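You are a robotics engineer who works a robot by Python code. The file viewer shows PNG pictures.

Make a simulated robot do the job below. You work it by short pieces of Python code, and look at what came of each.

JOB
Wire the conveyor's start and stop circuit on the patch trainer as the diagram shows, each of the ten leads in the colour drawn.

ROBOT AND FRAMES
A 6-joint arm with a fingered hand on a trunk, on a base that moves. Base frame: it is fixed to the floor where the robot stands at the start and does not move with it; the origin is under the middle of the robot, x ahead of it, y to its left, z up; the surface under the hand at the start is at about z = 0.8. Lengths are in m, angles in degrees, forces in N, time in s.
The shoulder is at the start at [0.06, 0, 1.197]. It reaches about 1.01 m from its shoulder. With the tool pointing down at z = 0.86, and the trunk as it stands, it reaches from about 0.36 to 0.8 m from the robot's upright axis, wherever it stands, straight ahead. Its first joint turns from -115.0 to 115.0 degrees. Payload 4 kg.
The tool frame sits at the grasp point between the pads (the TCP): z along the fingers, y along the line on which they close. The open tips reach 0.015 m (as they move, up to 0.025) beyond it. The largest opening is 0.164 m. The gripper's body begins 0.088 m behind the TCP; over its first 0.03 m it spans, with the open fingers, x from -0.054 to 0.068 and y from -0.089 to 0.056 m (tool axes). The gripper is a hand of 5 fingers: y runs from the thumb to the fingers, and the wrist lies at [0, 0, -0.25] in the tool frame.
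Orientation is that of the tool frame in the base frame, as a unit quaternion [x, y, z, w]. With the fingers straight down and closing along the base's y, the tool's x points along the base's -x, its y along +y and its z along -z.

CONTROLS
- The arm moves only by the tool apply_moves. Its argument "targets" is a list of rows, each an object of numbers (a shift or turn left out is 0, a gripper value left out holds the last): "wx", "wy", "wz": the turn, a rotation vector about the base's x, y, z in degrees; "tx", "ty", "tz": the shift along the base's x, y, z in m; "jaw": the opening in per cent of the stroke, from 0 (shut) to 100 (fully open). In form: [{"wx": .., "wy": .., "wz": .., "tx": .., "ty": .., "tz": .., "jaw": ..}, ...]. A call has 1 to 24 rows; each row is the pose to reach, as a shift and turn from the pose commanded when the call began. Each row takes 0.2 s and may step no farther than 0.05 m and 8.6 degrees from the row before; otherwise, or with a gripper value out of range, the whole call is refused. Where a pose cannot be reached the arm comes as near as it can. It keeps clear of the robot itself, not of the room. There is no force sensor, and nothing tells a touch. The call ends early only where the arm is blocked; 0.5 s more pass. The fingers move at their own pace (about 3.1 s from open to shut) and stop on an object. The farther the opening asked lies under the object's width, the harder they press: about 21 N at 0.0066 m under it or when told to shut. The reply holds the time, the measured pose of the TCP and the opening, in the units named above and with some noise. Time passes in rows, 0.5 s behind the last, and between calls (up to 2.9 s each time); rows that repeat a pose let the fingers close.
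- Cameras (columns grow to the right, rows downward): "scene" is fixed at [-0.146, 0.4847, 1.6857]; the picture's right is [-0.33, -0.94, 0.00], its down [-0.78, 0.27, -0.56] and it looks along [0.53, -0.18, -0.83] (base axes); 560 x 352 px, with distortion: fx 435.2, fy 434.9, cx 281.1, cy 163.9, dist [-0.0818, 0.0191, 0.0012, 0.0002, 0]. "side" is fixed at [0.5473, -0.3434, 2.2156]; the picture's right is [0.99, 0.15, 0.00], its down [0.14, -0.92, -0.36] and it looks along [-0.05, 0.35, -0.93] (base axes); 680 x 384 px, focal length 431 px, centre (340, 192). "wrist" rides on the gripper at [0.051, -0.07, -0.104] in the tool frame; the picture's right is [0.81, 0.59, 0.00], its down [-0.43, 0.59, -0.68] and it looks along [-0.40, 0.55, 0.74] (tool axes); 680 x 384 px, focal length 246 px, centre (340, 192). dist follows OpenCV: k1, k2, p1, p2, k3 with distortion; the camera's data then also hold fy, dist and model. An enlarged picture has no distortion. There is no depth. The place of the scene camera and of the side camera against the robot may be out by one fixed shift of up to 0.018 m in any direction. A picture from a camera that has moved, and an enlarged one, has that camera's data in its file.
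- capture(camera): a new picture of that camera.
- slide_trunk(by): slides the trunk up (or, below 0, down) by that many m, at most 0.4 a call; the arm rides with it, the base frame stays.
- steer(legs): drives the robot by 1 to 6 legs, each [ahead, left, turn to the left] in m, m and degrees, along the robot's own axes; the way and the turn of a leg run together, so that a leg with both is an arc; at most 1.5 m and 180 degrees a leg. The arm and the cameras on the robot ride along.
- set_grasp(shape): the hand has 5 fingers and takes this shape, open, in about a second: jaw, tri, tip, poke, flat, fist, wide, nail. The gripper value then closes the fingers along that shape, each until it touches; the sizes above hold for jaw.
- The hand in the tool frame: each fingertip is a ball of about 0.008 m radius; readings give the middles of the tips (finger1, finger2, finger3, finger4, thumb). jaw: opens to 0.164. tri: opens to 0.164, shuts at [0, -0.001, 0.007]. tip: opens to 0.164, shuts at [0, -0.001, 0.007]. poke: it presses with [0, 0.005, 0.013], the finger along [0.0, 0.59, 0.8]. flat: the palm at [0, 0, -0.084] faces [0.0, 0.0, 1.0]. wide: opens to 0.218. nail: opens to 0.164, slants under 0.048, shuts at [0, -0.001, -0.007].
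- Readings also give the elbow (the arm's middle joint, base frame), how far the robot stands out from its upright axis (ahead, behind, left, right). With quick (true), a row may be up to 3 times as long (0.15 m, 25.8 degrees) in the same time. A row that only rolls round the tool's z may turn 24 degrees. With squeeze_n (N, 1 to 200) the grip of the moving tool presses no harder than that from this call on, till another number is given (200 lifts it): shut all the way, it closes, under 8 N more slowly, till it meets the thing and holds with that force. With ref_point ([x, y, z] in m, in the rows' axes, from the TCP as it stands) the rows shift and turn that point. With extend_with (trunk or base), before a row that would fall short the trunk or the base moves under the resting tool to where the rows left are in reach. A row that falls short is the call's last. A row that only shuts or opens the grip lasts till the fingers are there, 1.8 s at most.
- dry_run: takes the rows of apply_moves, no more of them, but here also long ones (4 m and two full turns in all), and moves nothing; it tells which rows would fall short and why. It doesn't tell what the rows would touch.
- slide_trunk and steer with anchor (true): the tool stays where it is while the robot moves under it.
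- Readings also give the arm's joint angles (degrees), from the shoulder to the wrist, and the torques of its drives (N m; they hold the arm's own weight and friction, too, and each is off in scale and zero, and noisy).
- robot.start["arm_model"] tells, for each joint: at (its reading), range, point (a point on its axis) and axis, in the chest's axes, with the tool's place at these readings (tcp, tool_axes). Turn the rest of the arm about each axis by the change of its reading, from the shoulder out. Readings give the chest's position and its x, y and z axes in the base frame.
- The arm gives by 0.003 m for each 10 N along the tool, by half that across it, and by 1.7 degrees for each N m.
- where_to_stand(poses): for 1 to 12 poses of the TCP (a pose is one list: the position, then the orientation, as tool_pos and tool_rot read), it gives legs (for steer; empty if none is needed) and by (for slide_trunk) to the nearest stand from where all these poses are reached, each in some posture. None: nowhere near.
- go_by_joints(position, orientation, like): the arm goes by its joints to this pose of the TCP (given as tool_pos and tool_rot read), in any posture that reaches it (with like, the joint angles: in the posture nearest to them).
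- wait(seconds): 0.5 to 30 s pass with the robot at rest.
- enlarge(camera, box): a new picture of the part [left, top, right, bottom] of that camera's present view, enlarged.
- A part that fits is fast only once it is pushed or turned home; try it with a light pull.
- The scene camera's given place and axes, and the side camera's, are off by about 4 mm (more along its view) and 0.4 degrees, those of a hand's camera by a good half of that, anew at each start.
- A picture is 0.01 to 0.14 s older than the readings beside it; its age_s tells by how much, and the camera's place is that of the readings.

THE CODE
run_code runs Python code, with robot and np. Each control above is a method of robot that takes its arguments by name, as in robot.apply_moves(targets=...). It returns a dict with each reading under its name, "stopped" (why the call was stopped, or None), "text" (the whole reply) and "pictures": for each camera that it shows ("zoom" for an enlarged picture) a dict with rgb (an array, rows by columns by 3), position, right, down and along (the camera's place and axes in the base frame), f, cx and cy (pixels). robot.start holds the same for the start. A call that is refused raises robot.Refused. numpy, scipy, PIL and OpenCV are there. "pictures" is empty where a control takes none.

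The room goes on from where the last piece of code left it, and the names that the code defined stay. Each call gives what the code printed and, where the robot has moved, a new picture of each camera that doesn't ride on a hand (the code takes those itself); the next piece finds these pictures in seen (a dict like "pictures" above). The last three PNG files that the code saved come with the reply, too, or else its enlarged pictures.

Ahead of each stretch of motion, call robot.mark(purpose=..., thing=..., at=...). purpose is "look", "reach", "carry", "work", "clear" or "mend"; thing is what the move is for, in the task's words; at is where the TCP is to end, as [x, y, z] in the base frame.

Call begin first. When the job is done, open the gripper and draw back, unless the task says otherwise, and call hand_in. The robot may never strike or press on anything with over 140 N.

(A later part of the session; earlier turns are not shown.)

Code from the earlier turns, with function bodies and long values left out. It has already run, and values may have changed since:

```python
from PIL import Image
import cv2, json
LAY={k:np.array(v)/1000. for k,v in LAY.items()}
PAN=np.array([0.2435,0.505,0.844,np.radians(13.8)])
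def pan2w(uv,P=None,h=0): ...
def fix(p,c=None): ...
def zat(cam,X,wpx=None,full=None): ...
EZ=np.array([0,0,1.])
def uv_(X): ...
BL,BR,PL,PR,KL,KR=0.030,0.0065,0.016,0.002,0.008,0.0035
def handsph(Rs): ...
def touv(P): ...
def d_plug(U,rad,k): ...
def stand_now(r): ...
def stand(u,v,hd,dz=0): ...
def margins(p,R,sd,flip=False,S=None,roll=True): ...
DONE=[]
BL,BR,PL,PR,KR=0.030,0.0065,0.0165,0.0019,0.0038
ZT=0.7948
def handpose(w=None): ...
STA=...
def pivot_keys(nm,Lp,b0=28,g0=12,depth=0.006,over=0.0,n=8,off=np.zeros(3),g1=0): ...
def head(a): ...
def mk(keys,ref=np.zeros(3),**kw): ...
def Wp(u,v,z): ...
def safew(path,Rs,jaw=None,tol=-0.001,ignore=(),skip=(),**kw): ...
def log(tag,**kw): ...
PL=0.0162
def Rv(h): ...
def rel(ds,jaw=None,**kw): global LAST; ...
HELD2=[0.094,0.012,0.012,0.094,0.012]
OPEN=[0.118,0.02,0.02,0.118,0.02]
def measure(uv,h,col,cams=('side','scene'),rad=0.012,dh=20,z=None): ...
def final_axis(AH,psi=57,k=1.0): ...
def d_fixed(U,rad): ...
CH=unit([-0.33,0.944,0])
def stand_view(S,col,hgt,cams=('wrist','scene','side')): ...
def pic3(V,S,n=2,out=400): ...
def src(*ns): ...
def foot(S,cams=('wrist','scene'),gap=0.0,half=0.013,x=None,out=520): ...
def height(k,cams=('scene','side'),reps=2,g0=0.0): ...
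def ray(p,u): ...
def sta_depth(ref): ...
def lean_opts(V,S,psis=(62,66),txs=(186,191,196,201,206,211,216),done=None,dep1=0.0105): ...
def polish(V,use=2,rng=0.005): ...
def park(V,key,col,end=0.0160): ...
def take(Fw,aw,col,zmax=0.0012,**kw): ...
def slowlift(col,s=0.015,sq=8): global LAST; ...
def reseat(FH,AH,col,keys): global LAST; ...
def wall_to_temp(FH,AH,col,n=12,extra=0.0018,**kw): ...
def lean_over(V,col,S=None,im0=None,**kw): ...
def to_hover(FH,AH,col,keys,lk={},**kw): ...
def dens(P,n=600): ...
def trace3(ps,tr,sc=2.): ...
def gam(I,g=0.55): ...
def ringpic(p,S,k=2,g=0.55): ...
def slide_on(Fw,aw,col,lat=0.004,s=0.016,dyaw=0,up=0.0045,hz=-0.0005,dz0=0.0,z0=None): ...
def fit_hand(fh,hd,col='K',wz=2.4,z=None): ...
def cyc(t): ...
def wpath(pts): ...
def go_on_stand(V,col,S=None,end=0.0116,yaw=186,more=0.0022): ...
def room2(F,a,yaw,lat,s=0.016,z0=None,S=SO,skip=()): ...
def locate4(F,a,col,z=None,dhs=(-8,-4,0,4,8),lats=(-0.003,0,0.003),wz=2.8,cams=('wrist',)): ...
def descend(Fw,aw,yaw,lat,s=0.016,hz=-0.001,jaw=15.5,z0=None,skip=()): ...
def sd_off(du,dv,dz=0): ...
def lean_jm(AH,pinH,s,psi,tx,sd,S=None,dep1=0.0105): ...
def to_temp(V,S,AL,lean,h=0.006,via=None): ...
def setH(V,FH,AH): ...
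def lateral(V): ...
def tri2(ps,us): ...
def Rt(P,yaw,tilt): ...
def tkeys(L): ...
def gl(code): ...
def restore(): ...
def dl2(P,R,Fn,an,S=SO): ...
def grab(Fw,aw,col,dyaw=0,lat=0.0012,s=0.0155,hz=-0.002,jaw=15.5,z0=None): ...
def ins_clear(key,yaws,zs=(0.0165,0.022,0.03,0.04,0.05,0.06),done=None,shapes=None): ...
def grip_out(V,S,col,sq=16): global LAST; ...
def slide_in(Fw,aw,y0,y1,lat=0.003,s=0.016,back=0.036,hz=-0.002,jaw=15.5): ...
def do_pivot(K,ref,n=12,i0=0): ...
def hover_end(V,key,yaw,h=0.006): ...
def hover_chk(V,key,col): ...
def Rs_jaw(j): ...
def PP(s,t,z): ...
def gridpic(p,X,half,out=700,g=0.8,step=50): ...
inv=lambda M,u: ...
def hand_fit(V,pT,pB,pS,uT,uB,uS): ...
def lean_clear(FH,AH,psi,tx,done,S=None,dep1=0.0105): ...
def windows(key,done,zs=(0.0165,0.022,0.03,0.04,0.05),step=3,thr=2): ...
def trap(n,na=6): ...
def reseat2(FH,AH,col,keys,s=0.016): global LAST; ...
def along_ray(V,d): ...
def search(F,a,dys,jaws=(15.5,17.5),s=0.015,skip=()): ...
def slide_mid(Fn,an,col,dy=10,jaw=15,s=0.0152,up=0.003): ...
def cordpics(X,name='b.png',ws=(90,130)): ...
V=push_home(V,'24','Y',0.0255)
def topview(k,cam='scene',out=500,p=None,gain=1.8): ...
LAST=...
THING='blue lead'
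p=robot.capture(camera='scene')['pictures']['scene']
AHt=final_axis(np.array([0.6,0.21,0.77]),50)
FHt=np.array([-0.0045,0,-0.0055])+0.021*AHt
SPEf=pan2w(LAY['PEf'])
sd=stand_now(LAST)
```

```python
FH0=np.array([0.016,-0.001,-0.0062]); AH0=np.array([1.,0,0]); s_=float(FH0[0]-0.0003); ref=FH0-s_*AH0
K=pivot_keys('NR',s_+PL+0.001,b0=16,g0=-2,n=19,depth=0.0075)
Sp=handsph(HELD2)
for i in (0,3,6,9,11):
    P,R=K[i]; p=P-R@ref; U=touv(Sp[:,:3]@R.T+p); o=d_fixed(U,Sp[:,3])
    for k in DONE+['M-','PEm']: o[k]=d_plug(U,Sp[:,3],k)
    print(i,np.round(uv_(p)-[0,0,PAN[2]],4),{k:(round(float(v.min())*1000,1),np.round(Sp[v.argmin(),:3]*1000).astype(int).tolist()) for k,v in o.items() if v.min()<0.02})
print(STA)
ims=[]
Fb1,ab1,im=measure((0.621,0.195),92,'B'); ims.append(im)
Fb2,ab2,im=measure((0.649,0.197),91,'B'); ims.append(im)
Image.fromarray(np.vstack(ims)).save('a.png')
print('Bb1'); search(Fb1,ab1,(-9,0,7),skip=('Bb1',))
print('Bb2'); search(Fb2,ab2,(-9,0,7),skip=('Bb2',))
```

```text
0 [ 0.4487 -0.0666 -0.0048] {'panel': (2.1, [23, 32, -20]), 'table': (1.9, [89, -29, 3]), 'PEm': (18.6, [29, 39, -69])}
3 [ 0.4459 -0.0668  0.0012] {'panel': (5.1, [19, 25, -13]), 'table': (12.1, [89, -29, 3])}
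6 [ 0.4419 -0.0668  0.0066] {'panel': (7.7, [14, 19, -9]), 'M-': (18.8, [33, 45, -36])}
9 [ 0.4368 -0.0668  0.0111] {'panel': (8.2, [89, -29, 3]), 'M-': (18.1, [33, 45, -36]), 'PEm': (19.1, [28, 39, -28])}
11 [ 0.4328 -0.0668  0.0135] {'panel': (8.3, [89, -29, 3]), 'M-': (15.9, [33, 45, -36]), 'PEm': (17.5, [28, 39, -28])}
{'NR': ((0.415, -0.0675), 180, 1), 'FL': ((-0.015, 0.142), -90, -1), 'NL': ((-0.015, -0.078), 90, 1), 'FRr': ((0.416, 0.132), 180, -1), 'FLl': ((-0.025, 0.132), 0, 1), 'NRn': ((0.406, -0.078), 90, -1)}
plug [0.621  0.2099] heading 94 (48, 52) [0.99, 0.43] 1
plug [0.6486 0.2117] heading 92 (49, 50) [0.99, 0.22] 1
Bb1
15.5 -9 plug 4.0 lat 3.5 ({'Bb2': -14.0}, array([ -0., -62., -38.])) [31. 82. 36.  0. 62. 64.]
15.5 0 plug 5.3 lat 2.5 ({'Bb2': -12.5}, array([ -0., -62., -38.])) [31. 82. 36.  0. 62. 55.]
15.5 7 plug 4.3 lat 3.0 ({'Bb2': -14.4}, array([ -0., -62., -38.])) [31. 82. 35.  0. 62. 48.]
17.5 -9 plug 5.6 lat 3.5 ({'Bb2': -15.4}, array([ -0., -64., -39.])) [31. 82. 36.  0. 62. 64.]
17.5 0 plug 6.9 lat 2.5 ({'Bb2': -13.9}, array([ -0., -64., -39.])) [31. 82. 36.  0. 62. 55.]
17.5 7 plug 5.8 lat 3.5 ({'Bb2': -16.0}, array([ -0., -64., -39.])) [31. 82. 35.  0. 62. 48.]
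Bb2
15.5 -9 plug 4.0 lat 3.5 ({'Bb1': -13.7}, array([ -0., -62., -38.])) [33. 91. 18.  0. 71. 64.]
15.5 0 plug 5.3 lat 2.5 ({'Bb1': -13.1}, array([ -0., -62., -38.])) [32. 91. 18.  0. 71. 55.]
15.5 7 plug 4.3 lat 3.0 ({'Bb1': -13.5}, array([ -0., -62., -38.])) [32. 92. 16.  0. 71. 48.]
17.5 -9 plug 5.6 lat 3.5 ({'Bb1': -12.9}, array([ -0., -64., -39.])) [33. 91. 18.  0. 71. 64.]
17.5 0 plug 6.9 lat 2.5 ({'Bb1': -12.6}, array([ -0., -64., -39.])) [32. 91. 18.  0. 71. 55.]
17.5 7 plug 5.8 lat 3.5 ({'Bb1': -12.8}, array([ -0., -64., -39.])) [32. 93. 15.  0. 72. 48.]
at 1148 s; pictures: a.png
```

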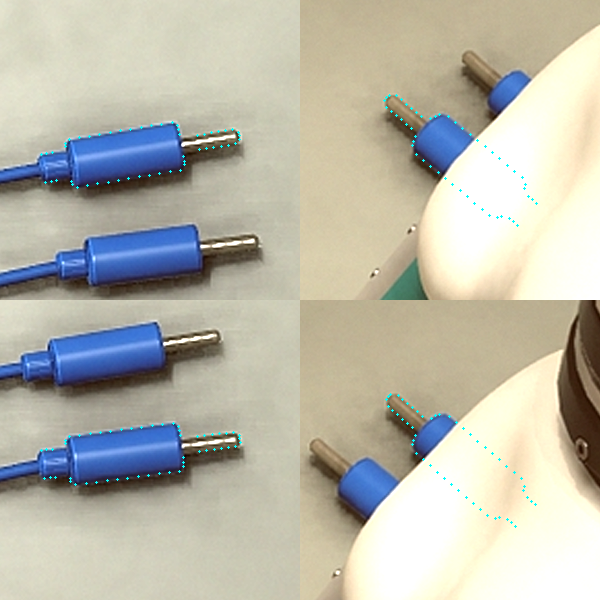

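```python
c0,C0=stand_now(LAST); print('base',np.round(uv_(c0),4),'head %.1f'%head(C0[:,0]))
hd0=LAST['robot x, y, heading'][2]
w,pinH,s=lean_clear(FHt,AHt,62,240,DONE+['M-'])
def jmof(P,R,sd): 
    c=[margins(P,R,sd,f) for f in (False,True)]; q,j,d=max(c,key=lambda x:x[1]); return j,d,q
for dz in (-0.1,0,0.08):
  for u,v in ((0.251,-0.491),(0.31,-0.491),(0.35,-0.491),(0.40,-0.491),(0.35,-0.47),(0.35,-0.51),(0.40,-0.47),(0.44,-0.48)):
    sd=stand(u,v,hd0,dz); o={}
    o['Bb2']=jmof(Wp(0.649,0.20,ZT),Rv(92),sd)[0]; o['G']=jmof(Wp(0.465,0.275,ZT),Rv(212),sd)[0]
    j=[jmof(K[i][0],K[i][1],sd) for i in (0,11)]; o['sta']=min(x[0] for x in j); o['ch']=min(x[1] for x in j)*100
    o['PEm240']=lean_jm(AHt,pinH,s,62,240,sd); o['PEf261']=lean_jm(AHt,pinH,s,62,261,sd,S=SPEf)
    o['0Vr']=jmof(Wp(0.04,0,PAN[2]+0.02),Rv(168),sd)[0]; o['M-']=jmof(Wp(0.376,0,PAN[2]+0.02),Rv(255),sd)[0]; o['hiPE']=jmof(Wp(0.376,-0.047,PAN[2]+0.12),Rv(240),sd)[0]
    print(dz,u,v,{k:round(float(x)) for k,x in o.items()})
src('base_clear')
```

```text
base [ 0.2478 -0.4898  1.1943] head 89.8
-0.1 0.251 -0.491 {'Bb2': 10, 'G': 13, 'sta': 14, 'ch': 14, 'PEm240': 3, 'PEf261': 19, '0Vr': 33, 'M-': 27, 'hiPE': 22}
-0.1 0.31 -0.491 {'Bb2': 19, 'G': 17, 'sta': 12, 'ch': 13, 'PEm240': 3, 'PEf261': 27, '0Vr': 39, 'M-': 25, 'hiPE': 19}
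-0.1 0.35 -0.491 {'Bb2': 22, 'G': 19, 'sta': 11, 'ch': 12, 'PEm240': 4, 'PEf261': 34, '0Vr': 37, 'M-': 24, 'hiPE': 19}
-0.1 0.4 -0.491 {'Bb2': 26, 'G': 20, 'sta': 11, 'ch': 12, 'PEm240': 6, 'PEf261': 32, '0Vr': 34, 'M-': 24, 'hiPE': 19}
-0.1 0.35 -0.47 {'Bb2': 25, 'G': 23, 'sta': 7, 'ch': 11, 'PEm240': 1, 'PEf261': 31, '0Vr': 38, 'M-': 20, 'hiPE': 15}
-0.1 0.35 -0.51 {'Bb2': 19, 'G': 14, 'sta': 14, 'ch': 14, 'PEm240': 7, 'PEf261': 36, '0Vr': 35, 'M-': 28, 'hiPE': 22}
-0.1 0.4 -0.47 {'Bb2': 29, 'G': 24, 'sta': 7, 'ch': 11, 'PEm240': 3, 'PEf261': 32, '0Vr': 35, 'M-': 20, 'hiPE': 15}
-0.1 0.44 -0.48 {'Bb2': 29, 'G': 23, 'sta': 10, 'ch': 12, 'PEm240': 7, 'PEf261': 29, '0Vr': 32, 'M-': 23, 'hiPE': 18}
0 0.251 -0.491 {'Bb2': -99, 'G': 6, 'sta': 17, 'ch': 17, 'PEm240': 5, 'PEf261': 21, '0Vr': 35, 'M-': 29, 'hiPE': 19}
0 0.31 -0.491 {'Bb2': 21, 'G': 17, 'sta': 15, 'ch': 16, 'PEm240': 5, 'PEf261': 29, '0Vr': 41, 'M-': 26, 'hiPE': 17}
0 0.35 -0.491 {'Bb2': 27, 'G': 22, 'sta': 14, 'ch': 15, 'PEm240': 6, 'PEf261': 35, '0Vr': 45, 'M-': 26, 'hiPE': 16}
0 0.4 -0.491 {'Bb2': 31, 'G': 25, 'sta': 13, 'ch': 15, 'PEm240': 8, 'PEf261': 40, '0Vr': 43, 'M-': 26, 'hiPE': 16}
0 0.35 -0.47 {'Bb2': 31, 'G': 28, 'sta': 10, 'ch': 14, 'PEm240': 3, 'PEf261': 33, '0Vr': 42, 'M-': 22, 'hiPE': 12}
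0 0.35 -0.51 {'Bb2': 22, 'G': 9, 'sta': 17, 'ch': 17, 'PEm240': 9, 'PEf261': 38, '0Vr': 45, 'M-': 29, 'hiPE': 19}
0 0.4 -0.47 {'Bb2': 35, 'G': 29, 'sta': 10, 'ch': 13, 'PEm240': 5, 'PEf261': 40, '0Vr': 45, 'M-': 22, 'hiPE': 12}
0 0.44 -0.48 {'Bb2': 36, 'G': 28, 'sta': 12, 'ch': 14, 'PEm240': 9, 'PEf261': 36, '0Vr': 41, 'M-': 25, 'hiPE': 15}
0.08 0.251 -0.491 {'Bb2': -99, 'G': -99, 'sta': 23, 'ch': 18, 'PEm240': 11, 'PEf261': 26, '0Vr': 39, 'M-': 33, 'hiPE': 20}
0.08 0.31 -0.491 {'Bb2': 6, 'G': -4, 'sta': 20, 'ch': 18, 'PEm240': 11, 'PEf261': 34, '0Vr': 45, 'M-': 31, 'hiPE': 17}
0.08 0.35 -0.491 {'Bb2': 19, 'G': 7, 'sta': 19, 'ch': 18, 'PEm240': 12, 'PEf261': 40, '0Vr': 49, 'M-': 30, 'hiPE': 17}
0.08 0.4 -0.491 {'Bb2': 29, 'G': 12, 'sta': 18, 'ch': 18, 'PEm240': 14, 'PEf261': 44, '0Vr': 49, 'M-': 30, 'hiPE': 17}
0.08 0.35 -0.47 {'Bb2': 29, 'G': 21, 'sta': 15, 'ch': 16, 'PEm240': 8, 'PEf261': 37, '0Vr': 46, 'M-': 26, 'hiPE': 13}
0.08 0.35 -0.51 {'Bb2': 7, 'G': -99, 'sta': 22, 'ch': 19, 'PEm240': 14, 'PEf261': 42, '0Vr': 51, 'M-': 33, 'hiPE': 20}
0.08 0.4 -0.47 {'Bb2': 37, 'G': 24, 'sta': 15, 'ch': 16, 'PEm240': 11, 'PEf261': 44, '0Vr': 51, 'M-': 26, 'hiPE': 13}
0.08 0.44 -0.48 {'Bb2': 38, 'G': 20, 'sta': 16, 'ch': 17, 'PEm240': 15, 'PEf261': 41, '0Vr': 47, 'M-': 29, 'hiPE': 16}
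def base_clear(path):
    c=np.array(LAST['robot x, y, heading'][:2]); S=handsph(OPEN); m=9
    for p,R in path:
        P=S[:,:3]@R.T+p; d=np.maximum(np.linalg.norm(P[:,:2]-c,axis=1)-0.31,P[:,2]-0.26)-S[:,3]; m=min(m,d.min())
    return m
at 1148 s; pictures: none, as the robot has not moved
```

```python
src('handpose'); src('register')
robot.mark(purpose='reach',thing=THING,at=list(map(float,Fb2-0.016*ab2)))
LAST=robot.steer(legs=[[0,-0.15,0]]); print(LAST['stopped'],LAST['robot x, y, heading'],LAST['clock'])
c0,C0=stand_now(LAST); print('base',np.round(uv_(c0),4),'head %.1f'%head(C0[:,0]), np.round(uv_(handpose()[0]),3))
for k in ('M+','24'): print(k,height(k))
Image.fromarray(np.hstack([topview(k,c) for k in ('M+','24') for c in ('scene','side')])).save('a.png')
```

```text
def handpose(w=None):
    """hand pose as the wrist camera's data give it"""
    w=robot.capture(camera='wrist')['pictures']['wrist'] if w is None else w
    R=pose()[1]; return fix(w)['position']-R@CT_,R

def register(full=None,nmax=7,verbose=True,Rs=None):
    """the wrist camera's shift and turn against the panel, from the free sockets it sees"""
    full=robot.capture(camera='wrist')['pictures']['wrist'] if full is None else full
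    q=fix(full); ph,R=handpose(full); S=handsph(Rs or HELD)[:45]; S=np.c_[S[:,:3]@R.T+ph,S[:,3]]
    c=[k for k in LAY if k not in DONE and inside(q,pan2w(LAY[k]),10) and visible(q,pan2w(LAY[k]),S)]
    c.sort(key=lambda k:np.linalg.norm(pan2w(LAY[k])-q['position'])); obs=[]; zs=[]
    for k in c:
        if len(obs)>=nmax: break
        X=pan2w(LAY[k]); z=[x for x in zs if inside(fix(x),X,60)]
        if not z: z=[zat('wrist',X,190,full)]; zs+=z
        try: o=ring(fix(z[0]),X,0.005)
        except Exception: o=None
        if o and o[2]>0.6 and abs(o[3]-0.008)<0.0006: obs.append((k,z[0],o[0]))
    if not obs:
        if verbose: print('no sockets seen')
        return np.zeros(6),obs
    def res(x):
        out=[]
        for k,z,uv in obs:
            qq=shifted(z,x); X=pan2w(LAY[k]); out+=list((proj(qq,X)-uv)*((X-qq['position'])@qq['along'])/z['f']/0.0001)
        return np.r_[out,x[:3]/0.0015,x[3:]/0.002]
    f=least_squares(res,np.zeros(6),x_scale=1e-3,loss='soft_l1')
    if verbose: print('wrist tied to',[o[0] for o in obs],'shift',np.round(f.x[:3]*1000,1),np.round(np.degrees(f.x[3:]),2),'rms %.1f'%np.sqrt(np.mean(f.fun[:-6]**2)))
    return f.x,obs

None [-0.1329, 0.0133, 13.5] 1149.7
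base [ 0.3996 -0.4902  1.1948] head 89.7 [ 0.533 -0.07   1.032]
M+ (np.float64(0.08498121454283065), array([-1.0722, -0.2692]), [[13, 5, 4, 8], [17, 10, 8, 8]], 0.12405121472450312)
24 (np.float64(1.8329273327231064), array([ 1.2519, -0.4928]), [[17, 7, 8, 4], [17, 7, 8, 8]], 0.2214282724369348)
at 1150 s; pictures: scene, side, a.png
```

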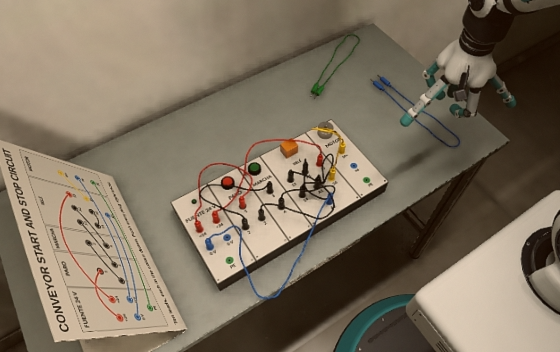

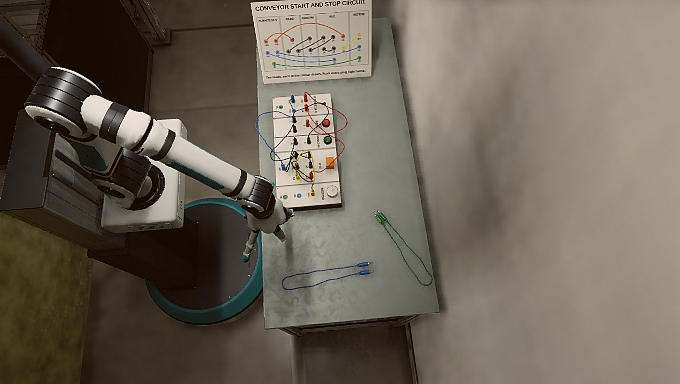

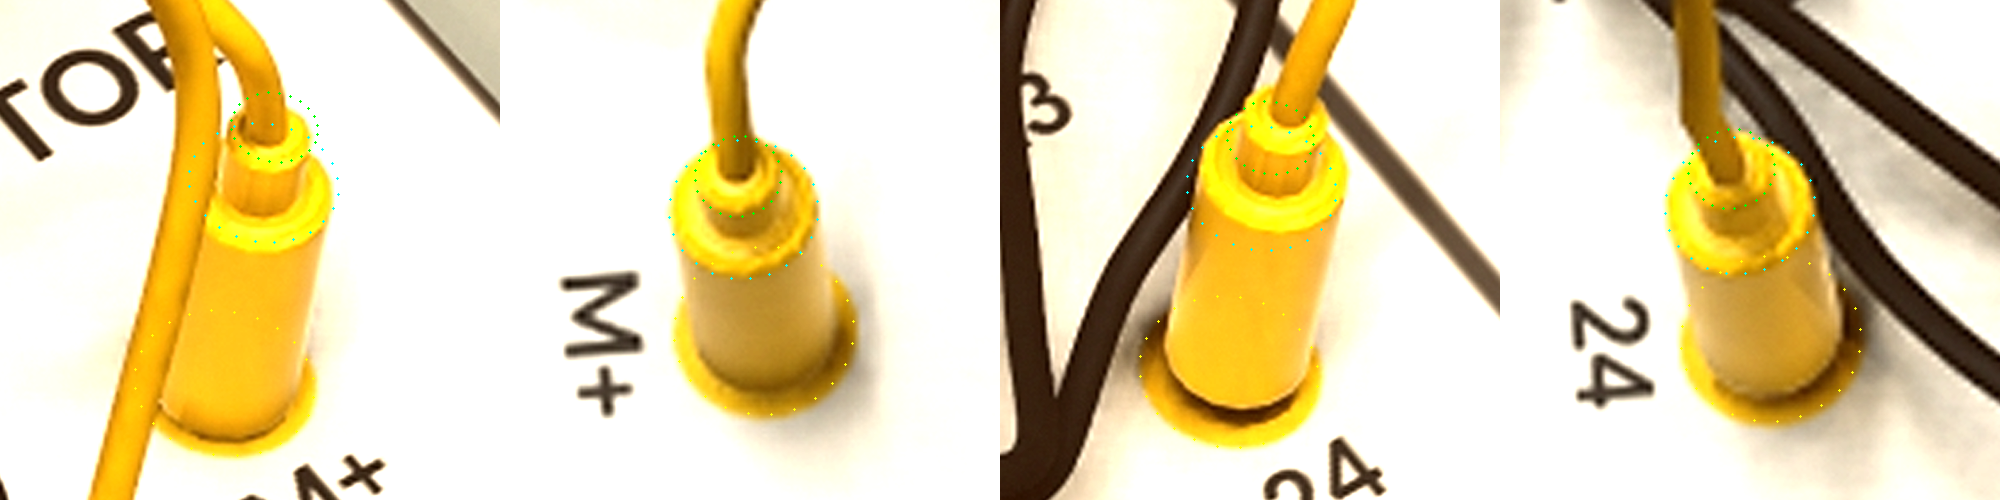

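```python
for k in DONE:
    h=height(k); print(k,'%.2f'%h[0],np.round(h[1],1),'%.2f'%h[3])
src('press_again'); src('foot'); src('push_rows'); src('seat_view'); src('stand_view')
Image.fromarray(np.hstack([topview(k,'scene',gain=1.4) for k in ('M+','24','A2','23')])).save('a.png')
cordpics(Wp(0.31,0,PAN[2]+0.06))
```

```text
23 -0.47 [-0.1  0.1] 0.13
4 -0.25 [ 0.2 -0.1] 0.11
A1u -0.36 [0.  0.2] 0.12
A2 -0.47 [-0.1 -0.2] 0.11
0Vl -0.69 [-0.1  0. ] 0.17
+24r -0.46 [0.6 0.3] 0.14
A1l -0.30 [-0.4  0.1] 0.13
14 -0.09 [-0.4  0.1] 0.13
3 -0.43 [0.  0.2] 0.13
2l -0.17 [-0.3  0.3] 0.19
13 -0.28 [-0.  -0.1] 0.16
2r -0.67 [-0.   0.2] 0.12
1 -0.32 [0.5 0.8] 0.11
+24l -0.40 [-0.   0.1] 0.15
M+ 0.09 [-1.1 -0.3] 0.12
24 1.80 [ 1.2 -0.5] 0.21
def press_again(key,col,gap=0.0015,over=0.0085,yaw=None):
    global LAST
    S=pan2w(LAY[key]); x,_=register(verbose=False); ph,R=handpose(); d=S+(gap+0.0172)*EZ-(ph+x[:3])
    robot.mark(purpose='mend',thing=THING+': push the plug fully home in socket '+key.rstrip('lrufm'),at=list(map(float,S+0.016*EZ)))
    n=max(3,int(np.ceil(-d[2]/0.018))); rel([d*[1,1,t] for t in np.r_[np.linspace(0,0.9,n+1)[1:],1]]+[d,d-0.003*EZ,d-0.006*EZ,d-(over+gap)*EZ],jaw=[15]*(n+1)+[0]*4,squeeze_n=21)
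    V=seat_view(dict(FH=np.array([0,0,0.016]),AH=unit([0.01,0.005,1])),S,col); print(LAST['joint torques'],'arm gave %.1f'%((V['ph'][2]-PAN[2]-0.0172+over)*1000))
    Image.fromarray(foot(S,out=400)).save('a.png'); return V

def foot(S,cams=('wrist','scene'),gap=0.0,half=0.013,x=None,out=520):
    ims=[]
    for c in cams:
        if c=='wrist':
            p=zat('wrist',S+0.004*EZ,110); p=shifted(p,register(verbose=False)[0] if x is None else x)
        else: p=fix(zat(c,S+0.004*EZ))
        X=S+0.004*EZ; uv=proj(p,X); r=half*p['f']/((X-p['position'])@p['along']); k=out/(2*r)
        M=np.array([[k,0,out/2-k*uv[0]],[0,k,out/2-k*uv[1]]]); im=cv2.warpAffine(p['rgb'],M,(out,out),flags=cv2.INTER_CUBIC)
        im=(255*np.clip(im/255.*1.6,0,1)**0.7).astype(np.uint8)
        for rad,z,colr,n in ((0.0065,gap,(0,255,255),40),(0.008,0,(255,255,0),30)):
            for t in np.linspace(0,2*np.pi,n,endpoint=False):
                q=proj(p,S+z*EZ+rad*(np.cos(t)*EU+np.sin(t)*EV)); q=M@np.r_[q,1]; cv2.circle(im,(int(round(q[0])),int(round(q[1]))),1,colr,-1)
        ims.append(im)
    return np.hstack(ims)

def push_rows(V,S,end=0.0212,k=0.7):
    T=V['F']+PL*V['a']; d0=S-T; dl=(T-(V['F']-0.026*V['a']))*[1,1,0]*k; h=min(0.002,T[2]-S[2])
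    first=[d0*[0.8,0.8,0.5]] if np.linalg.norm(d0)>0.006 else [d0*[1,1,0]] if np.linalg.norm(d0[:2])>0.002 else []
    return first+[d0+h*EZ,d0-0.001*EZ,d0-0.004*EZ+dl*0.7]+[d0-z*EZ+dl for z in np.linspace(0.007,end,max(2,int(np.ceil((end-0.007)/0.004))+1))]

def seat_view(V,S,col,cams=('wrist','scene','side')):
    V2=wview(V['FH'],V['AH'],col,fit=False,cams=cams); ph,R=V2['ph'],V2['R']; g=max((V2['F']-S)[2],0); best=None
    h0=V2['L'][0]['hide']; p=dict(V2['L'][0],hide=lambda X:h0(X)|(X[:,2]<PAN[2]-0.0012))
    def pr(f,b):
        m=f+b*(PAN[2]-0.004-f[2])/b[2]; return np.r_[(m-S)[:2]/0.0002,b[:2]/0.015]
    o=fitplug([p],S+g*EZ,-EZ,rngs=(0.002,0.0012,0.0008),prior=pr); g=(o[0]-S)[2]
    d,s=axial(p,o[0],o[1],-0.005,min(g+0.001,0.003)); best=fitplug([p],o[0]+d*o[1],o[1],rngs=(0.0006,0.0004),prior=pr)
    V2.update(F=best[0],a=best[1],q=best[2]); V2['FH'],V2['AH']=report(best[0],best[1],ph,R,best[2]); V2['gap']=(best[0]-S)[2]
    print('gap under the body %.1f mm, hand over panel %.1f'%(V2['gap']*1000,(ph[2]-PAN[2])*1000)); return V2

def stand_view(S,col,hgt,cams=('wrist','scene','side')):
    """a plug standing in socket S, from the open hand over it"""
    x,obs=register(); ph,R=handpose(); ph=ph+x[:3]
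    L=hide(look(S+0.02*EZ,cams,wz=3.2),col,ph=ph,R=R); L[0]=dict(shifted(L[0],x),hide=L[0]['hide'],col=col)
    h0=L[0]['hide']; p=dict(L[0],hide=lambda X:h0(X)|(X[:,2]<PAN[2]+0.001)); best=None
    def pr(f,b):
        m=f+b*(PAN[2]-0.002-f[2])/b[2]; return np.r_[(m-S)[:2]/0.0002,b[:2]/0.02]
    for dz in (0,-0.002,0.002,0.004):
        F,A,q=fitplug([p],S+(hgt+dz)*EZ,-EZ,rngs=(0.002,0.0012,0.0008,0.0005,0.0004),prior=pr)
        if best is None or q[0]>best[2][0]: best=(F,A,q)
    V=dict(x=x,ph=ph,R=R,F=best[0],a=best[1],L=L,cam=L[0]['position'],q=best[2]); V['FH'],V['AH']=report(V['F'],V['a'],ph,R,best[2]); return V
at 1150 s; pictures: a.png, b.png
```

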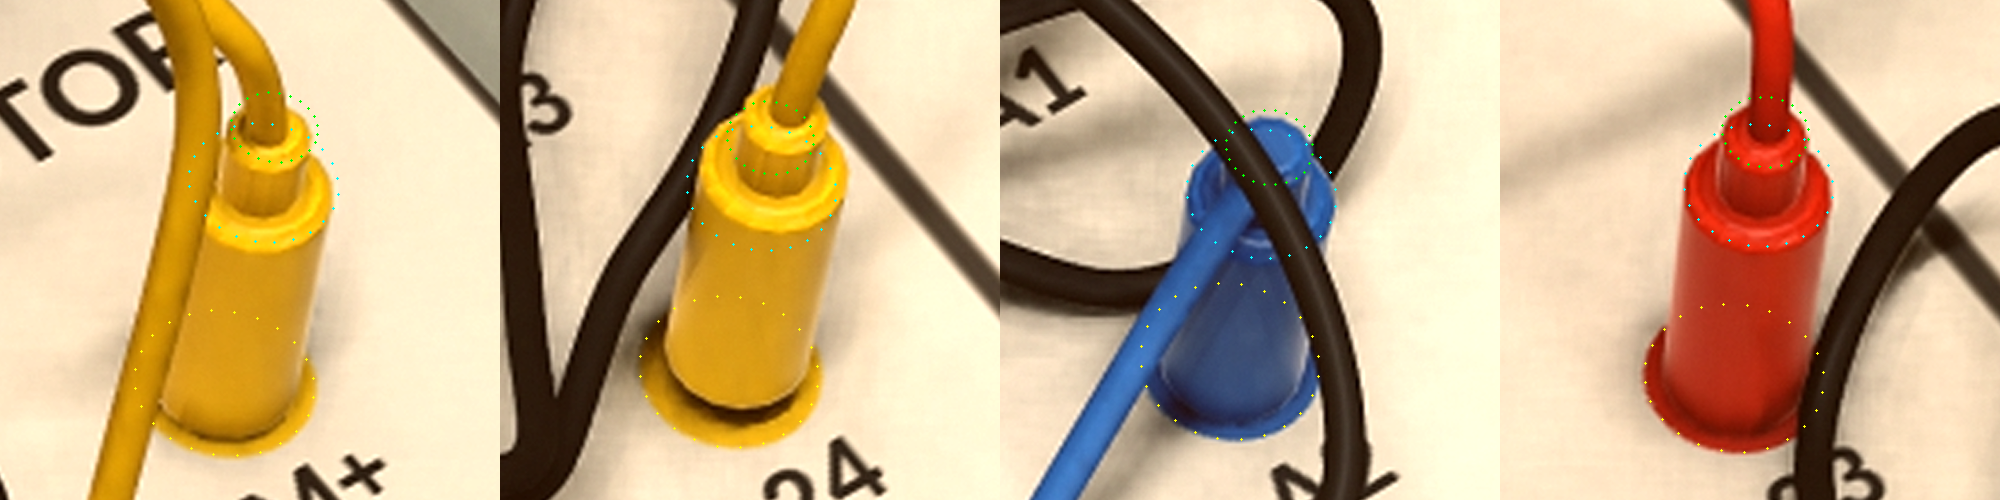

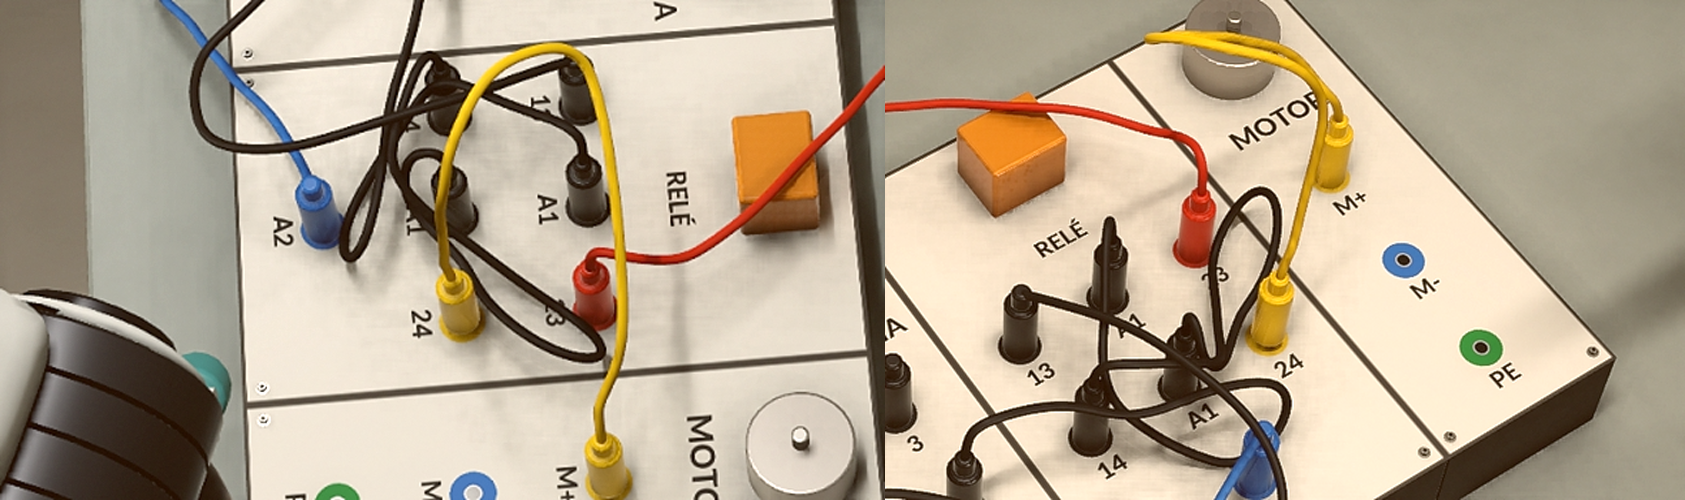

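```python
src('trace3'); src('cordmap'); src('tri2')
windows('24',DONE); windows('24',DONE+['M-']); windows('M+',DONE); windows('M+',DONE+['M-']); windows('M-',DONE)
windows('0Vr',DONE+['M-'],thr=0.5)
```

```text
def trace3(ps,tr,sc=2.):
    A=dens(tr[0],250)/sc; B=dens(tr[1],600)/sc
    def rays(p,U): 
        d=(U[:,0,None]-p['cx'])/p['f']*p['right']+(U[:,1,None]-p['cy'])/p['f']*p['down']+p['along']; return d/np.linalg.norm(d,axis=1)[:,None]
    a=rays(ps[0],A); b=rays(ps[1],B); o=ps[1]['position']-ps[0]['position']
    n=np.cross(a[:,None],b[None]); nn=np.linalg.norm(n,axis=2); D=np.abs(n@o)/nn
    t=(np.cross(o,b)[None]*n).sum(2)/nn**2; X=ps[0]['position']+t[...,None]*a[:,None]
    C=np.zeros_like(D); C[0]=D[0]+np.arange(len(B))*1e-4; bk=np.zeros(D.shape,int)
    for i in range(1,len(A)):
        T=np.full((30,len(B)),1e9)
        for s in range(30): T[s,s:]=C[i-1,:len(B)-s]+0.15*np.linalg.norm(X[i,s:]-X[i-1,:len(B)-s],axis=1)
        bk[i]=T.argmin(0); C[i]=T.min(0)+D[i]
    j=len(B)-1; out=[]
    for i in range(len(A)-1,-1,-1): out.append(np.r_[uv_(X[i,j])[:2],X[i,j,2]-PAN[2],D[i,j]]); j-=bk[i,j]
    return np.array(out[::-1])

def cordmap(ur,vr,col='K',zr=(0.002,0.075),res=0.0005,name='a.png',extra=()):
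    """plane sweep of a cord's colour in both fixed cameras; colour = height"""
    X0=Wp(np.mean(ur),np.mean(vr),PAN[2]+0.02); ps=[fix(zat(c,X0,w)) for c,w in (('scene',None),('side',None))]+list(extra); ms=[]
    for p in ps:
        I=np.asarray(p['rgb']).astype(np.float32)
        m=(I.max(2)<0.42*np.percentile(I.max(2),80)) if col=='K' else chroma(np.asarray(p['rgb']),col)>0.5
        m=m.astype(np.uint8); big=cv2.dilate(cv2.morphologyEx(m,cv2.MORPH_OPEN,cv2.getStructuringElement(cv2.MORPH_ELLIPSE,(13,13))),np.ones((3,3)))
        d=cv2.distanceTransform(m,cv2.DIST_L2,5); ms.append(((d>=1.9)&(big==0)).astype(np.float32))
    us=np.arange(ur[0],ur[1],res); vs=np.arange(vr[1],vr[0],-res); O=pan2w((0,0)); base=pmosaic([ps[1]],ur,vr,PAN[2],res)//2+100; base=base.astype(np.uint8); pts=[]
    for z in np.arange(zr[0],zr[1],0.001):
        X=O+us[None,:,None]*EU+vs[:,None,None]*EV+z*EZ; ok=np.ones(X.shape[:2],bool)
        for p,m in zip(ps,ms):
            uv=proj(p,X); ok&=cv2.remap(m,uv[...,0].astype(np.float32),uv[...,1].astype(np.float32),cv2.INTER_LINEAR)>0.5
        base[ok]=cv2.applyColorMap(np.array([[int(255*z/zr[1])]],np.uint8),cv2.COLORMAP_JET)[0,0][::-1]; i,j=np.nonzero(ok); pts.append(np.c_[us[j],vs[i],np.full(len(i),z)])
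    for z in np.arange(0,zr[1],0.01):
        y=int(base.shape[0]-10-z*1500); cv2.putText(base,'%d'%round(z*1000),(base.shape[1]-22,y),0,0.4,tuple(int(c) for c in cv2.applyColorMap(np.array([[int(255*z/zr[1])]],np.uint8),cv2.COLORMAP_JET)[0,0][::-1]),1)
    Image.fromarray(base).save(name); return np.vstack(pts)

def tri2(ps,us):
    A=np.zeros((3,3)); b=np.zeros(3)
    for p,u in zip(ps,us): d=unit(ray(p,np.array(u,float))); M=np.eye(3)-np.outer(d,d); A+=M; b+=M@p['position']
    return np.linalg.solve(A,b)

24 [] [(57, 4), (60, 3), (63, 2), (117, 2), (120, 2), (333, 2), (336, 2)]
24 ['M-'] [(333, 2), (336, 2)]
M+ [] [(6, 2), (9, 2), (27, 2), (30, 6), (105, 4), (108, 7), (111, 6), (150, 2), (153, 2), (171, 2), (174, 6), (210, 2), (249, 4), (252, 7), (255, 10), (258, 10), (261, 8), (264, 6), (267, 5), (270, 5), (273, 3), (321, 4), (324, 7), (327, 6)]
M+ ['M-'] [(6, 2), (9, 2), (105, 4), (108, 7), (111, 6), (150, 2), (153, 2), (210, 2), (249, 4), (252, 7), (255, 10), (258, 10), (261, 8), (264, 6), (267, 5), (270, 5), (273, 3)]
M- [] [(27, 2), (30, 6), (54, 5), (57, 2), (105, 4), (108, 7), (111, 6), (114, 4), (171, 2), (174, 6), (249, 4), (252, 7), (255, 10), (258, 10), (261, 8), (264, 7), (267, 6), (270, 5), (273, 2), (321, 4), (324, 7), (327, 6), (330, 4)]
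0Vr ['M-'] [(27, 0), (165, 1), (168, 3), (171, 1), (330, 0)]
at 1150 s; pictures: none, as the robot has not moved
```

```python
X=Wp(0.31,0.0,PAN[2]+0.07)
pS=fix(zat('side',X,80)); pC=fix(zat('scene',X,130))
print(pS['rgb'].shape,pC['rgb'].shape)
def gridim(p,sc=2):
    im=cv2.resize(gam(np.asarray(p['rgb']),0.8),None,fx=sc,fy=sc,interpolation=cv2.INTER_CUBIC); im=np.ascontiguousarray(im)
    for x in range(0,im.shape[1],100):
        cv2.putText(im,str(x),(x+2,12),0,0.4,(0,0,255),1)
        for y in range(0,im.shape[0],100): cv2.circle(im,(x,y),2,(0,160,255),-1)
    for y in range(100,im.shape[0],100): cv2.putText(im,str(y),(2,y),0,0.4,(0,0,255),1)
    return im
Image.fromarray(gridim(pS)).save('a.png'); Image.fromarray(gridim(pC)).save('b.png')
```

```text
(384, 680, 3) (350, 560, 3)
at 1150 s; pictures: a.png, b.png
```

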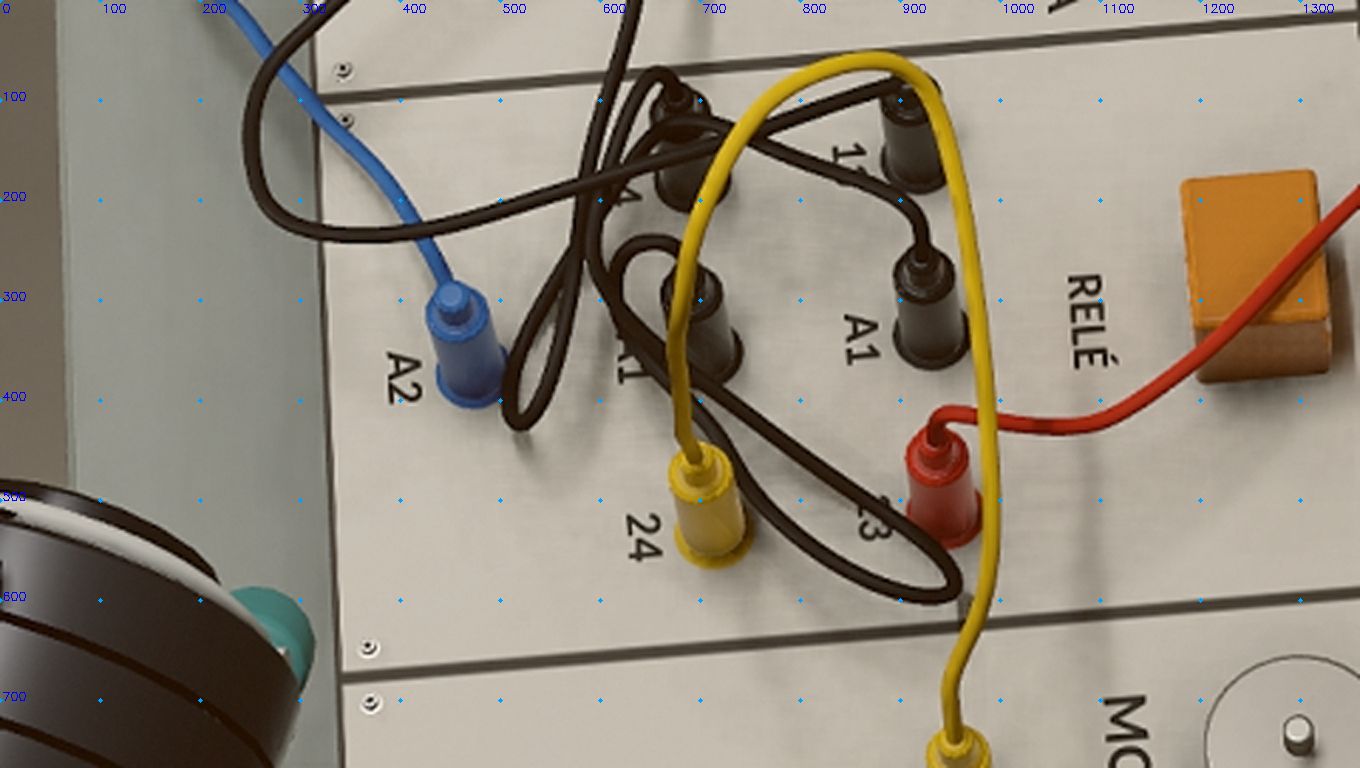

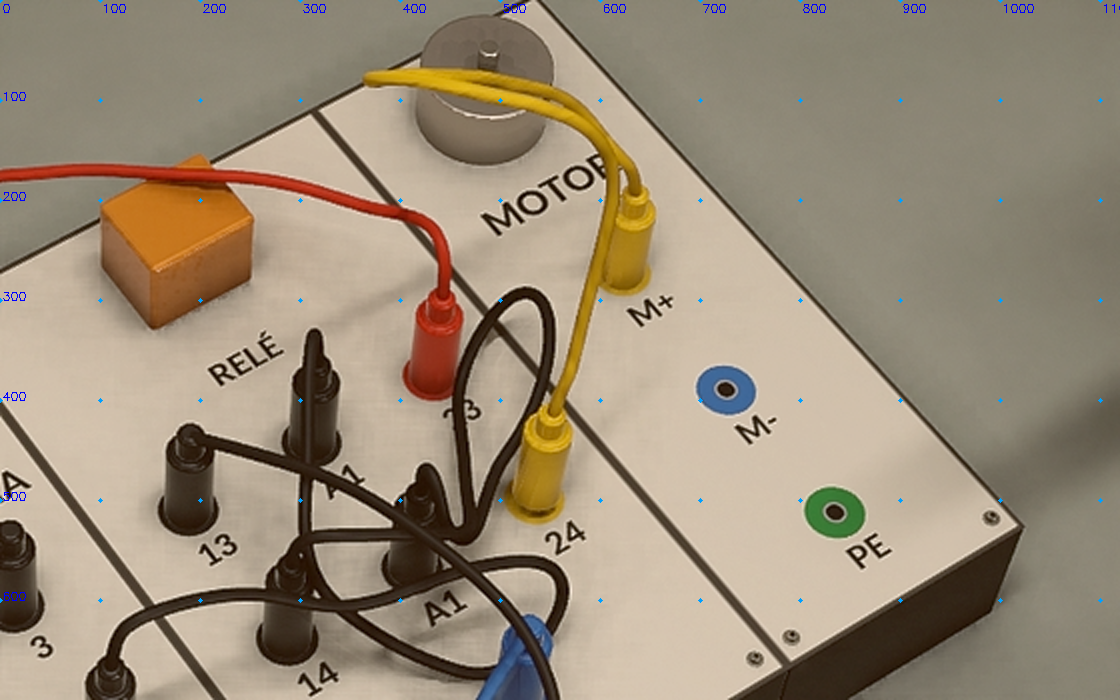

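```python
trS=[(697,462),(683,430),(677,340),(686,260),(710,185),(760,105),(820,68),(875,59),(915,75),(940,130),(965,230),(983,370),(991,500),(985,590),(958,665),(951,700),(955,745)]
trC=[(554,413),(570,375),(590,290),(607,210),(608,160),(585,122),(530,102),(450,88),(400,82),(366,79),(400,75),(450,74),(510,79),(565,100),(605,140),(630,170),(635,195)]
YA=trace3([pS,pC],[np.array(trS,float),np.array(trC,float)]); print(np.round(YA[::12]*1000).astype(int))
bS=[(672,243),(640,243),(616,275),(630,320),(690,375),(800,455),(900,525),(950,570),(945,595),(900,595),(820,555),(750,490),(700,410),(640,335),(598,265),(600,190),(625,110),(660,73)]
bC=[(428,468),(436,490),(448,520),(462,532),(465,490),(460,400),(480,325),(520,293),(545,310),(547,370),(520,430),(490,485),(475,530),(440,537),(380,533),(330,536),(305,542),(295,555)]
try:
    KA=trace3([pS,pC],[np.array(bS,float),np.array(bC,float)]); print(np.round(KA[::12]*1000).astype(int))
except Exception as e: print(e)
```

```text
[[313   0  40   0]
 [317   0  77   0]
 [321   3 113   0]
 [320   6 138   0]
 [315  10 151   0]
 [307  15 157   0]
 [298  21 160   0]
 [290  30 159   0]
 [285  40 154   0]
 [283  50 145   0]
 [289  55 137   0]
 [298  57 130   0]
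 [307  59 123   0]
 [316  60 116   0]
 [325  60 109   0]
 [334  60 102   0]
 [343  59  94   0]
 [351  59  84   0]
 [359  56  74   0]
 [365  51  62   0]
 [372  47  50   0]]
[[270  -1  52   1]
 [269 -13  43   0]
 [277 -12  32   0]
 [284  -4  23   0]
 [290   5  18   0]
 [296  14  12   0]
 [303  23   6   0]
 [309  32   2   0]
 [319  43   6   0]
 [337  47  20   0]
 [338  35  25   0]
 [332  25  29   0]
 [323  16  27   0]
 [313   9  28   0]
 [300   3  27   0]
 [293  -3  36   0]
 [286 -10  44   0]
 [271 -16  38   0]
 [262 -17  46   0]
 [251 -13  52   0]
 [240  -8  55   0]]
at 1150 s; pictures: none, as the robot has not moved
```

```python
S24=pan2w(LAY['24'])
robot.mark(purpose='mend',thing='yellow lead: push the plug fully home in socket 24',at=list(map(float,S24+0.03*EZ)))
keys=[(Wp(0.42,-0.045,PAN[2]+0.192),Rv(136)),(Wp(0.33,-0.003,PAN[2]+0.182),Rv(119)),(Wp(0.314,0.003,PAN[2]+0.145),Rv(118)),(Wp(0.313,0.002,PAN[2]+0.10),Rv(118)),(S24+0.047*EZ,Rv(118))]
if safew(mk(keys,vmax=0.04,wmax=8.4,vend=0.25,vstart=0.4),OPEN,jaw=15,skip=('24',)):
    V=stand_view(S24,'Y',0.002); Image.fromarray(pic3(V,S24)).save('a.png'); cordpics(Wp(0.31,0.02,PAN[2]+0.07),ws=(110,160))
```

```text
rows 12 joint margin 16 chest 0.142 step 13 min q5 28 end [-12.  31. 121.   0.  28.  74.] {'23': 11, 'A2': 19, 'A1l': 8, '13': 23}
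t 1152.4 err mm [ 1.5  1.  -1. ] deg 0.29 width 0.0253 q [-11.9, 30.4, 0.0, 121.1, 0.1, 28.3, 73.5]
wrist tied to ['PEm'] shift [-2.1  0.8 -0.6] [ 0.02  0.02 -0.02] rms 0.0
front [ 0.4  1.4 43.8] axis [ 0.009 -0.016  1.   ] psi 89 (16, 17) ['T s=51.3 d=22.6', 'f2 s=50.6 d=18.9', 'f3 s=51.7 d=18.9'] off chord -6.6 | tip [0.3106 0.0002] -12.9 over panel tilt 1.0
at 1152 s; pictures: scene, side, a.png, b.png
```

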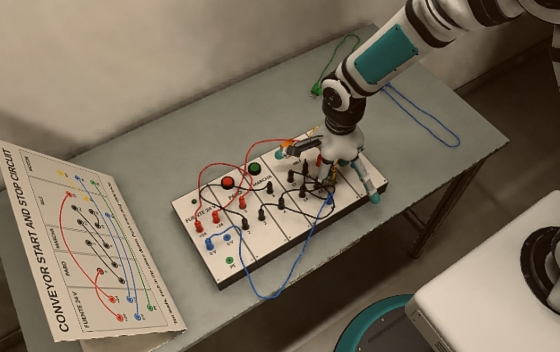

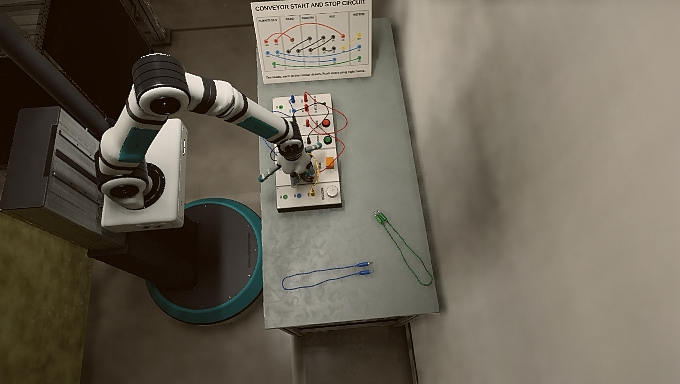

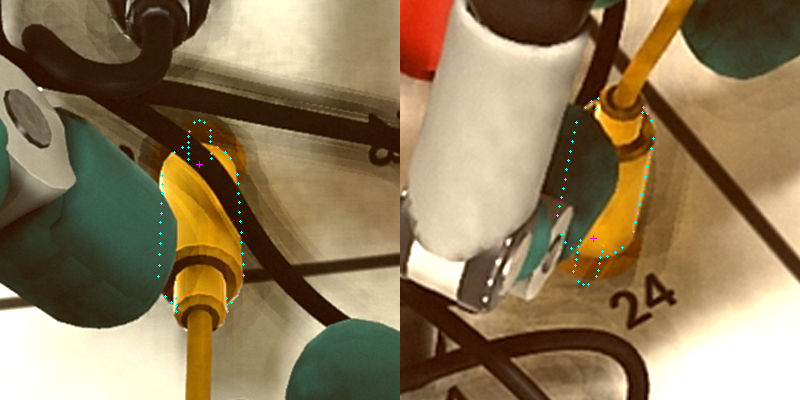

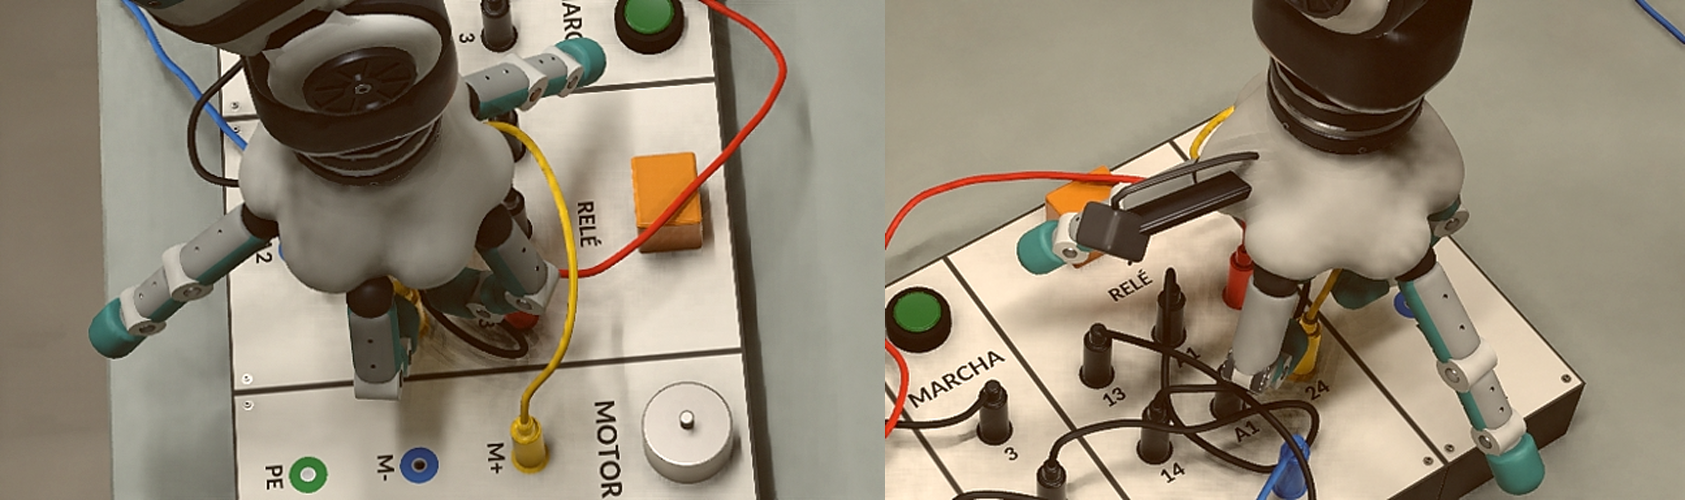

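```python
x=V['x']; ph,R=handpose(); d=S24+0.0318*EZ-(ph+x[:3]); print(np.round(d*1000,1)); tq=LAST['joint torques']
robot.mark(purpose='mend',thing='yellow lead: push the plug fully home in socket 24',at=list(map(float,S24+0.028*EZ)))
rel([d*[1,1,0.55],d,d,d-0.003*EZ,d-0.0065*EZ,d-0.0105*EZ],jaw=[15,15,0,0,0,0],squeeze_n=21)
ph,R=handpose(); print('hand over panel %.1f'%((ph[2]+x[2]-PAN[2])*1000),'width',LAST['gripper_width'],tq,LAST['joint torques'],LAST['fingertips'])
Image.fromarray(foot(S24,out=450,half=0.02)).save('a.png')
w=zat('wrist',S24+0.025*EZ,130); Image.fromarray(gam(w['rgb'],0.7)).save('b.png')
```

```text
[  1.3  -0.8 -15.4]
t 1155.1 width 0.0028 
hand over panel 28.4 width 0.0028 [0.4, -19.01, -0.91, -3.37, 0.16, -0.23, -0.01] [1.6, -10.94, -0.81, -0.8, -0.18, -0.48, 0.06] [[0.097, -0.0324, 0.0016], [0.0073, 0.0095, -0.0057], [-0.0067, 0.0102, -0.0074], [-0.0962, -0.0309, 0.002], [0.0008, -0.0099, -0.0062]]
at 1155 s; pictures: scene, side, a.png, b.png
```

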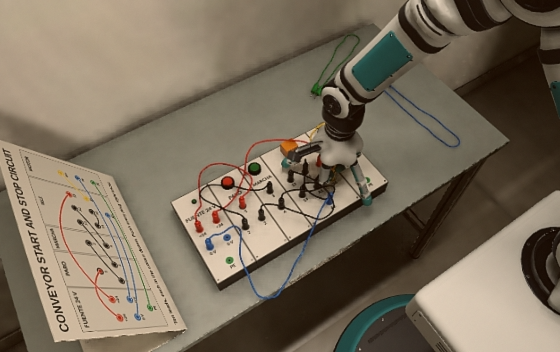

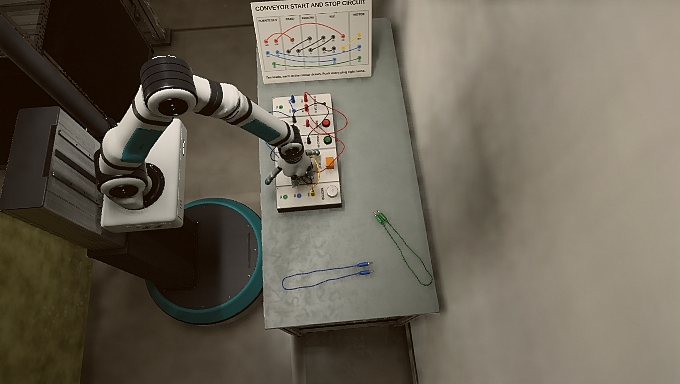

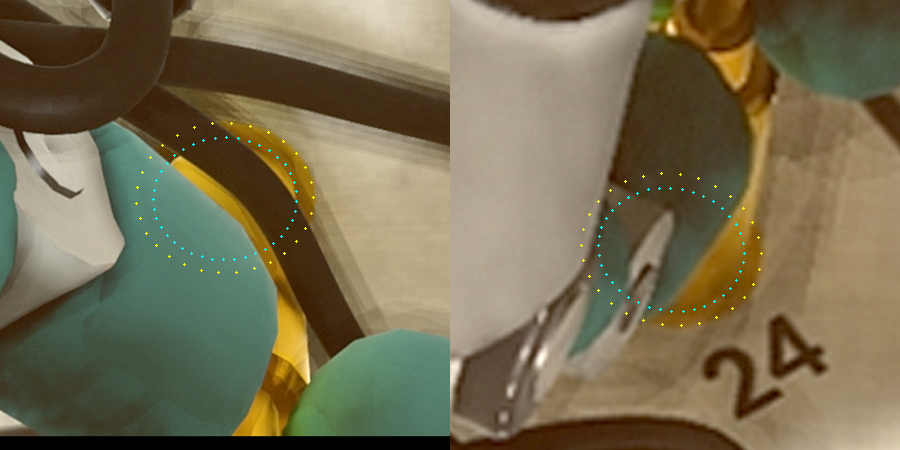

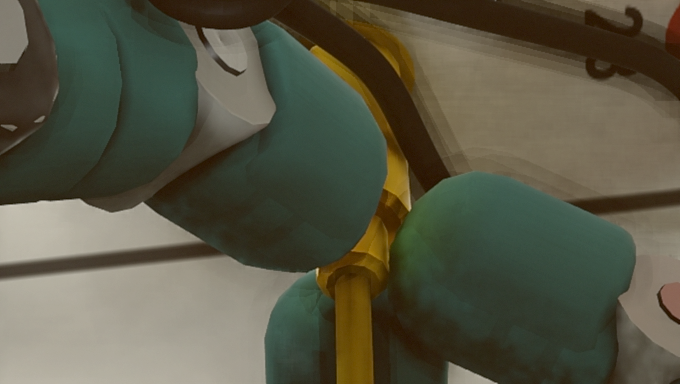

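```python
robot.mark(purpose='clear',thing='yellow lead in socket 24',at=list(map(float,S24+0.075*EZ)))
LAST=robot.apply_moves(targets=[dict(tz=0.004,jaw=15.5),dict(tz=0.007,jaw=15.5),dict(tz=0.012,jaw=15.5),dict(tz=0.026,jaw=15.5),dict(tz=0.045,jaw=15.5),dict(tz=0.06,jaw=15.5)],squeeze_n=3); log('up')
Image.fromarray(np.hstack([foot(S24,out=450,half=0.016),topview('24',out=450,gain=1.5)])).save('a.png'); cordpics(Wp(0.31,0.02,PAN[2]+0.07),ws=(110,160))
```

```text
up tips R [117.7  21.   21.2 117.7  20. ] z [-10.8  -6.5  -8.9 -11.   -7.2] az [ -18.   53.  123. -162.  -91.] tq [-0.26, -18.09, -1.17, -4.37, 0.06, -0.07, 0.01]
at 1157 s; pictures: scene, side, a.png, b.png
```

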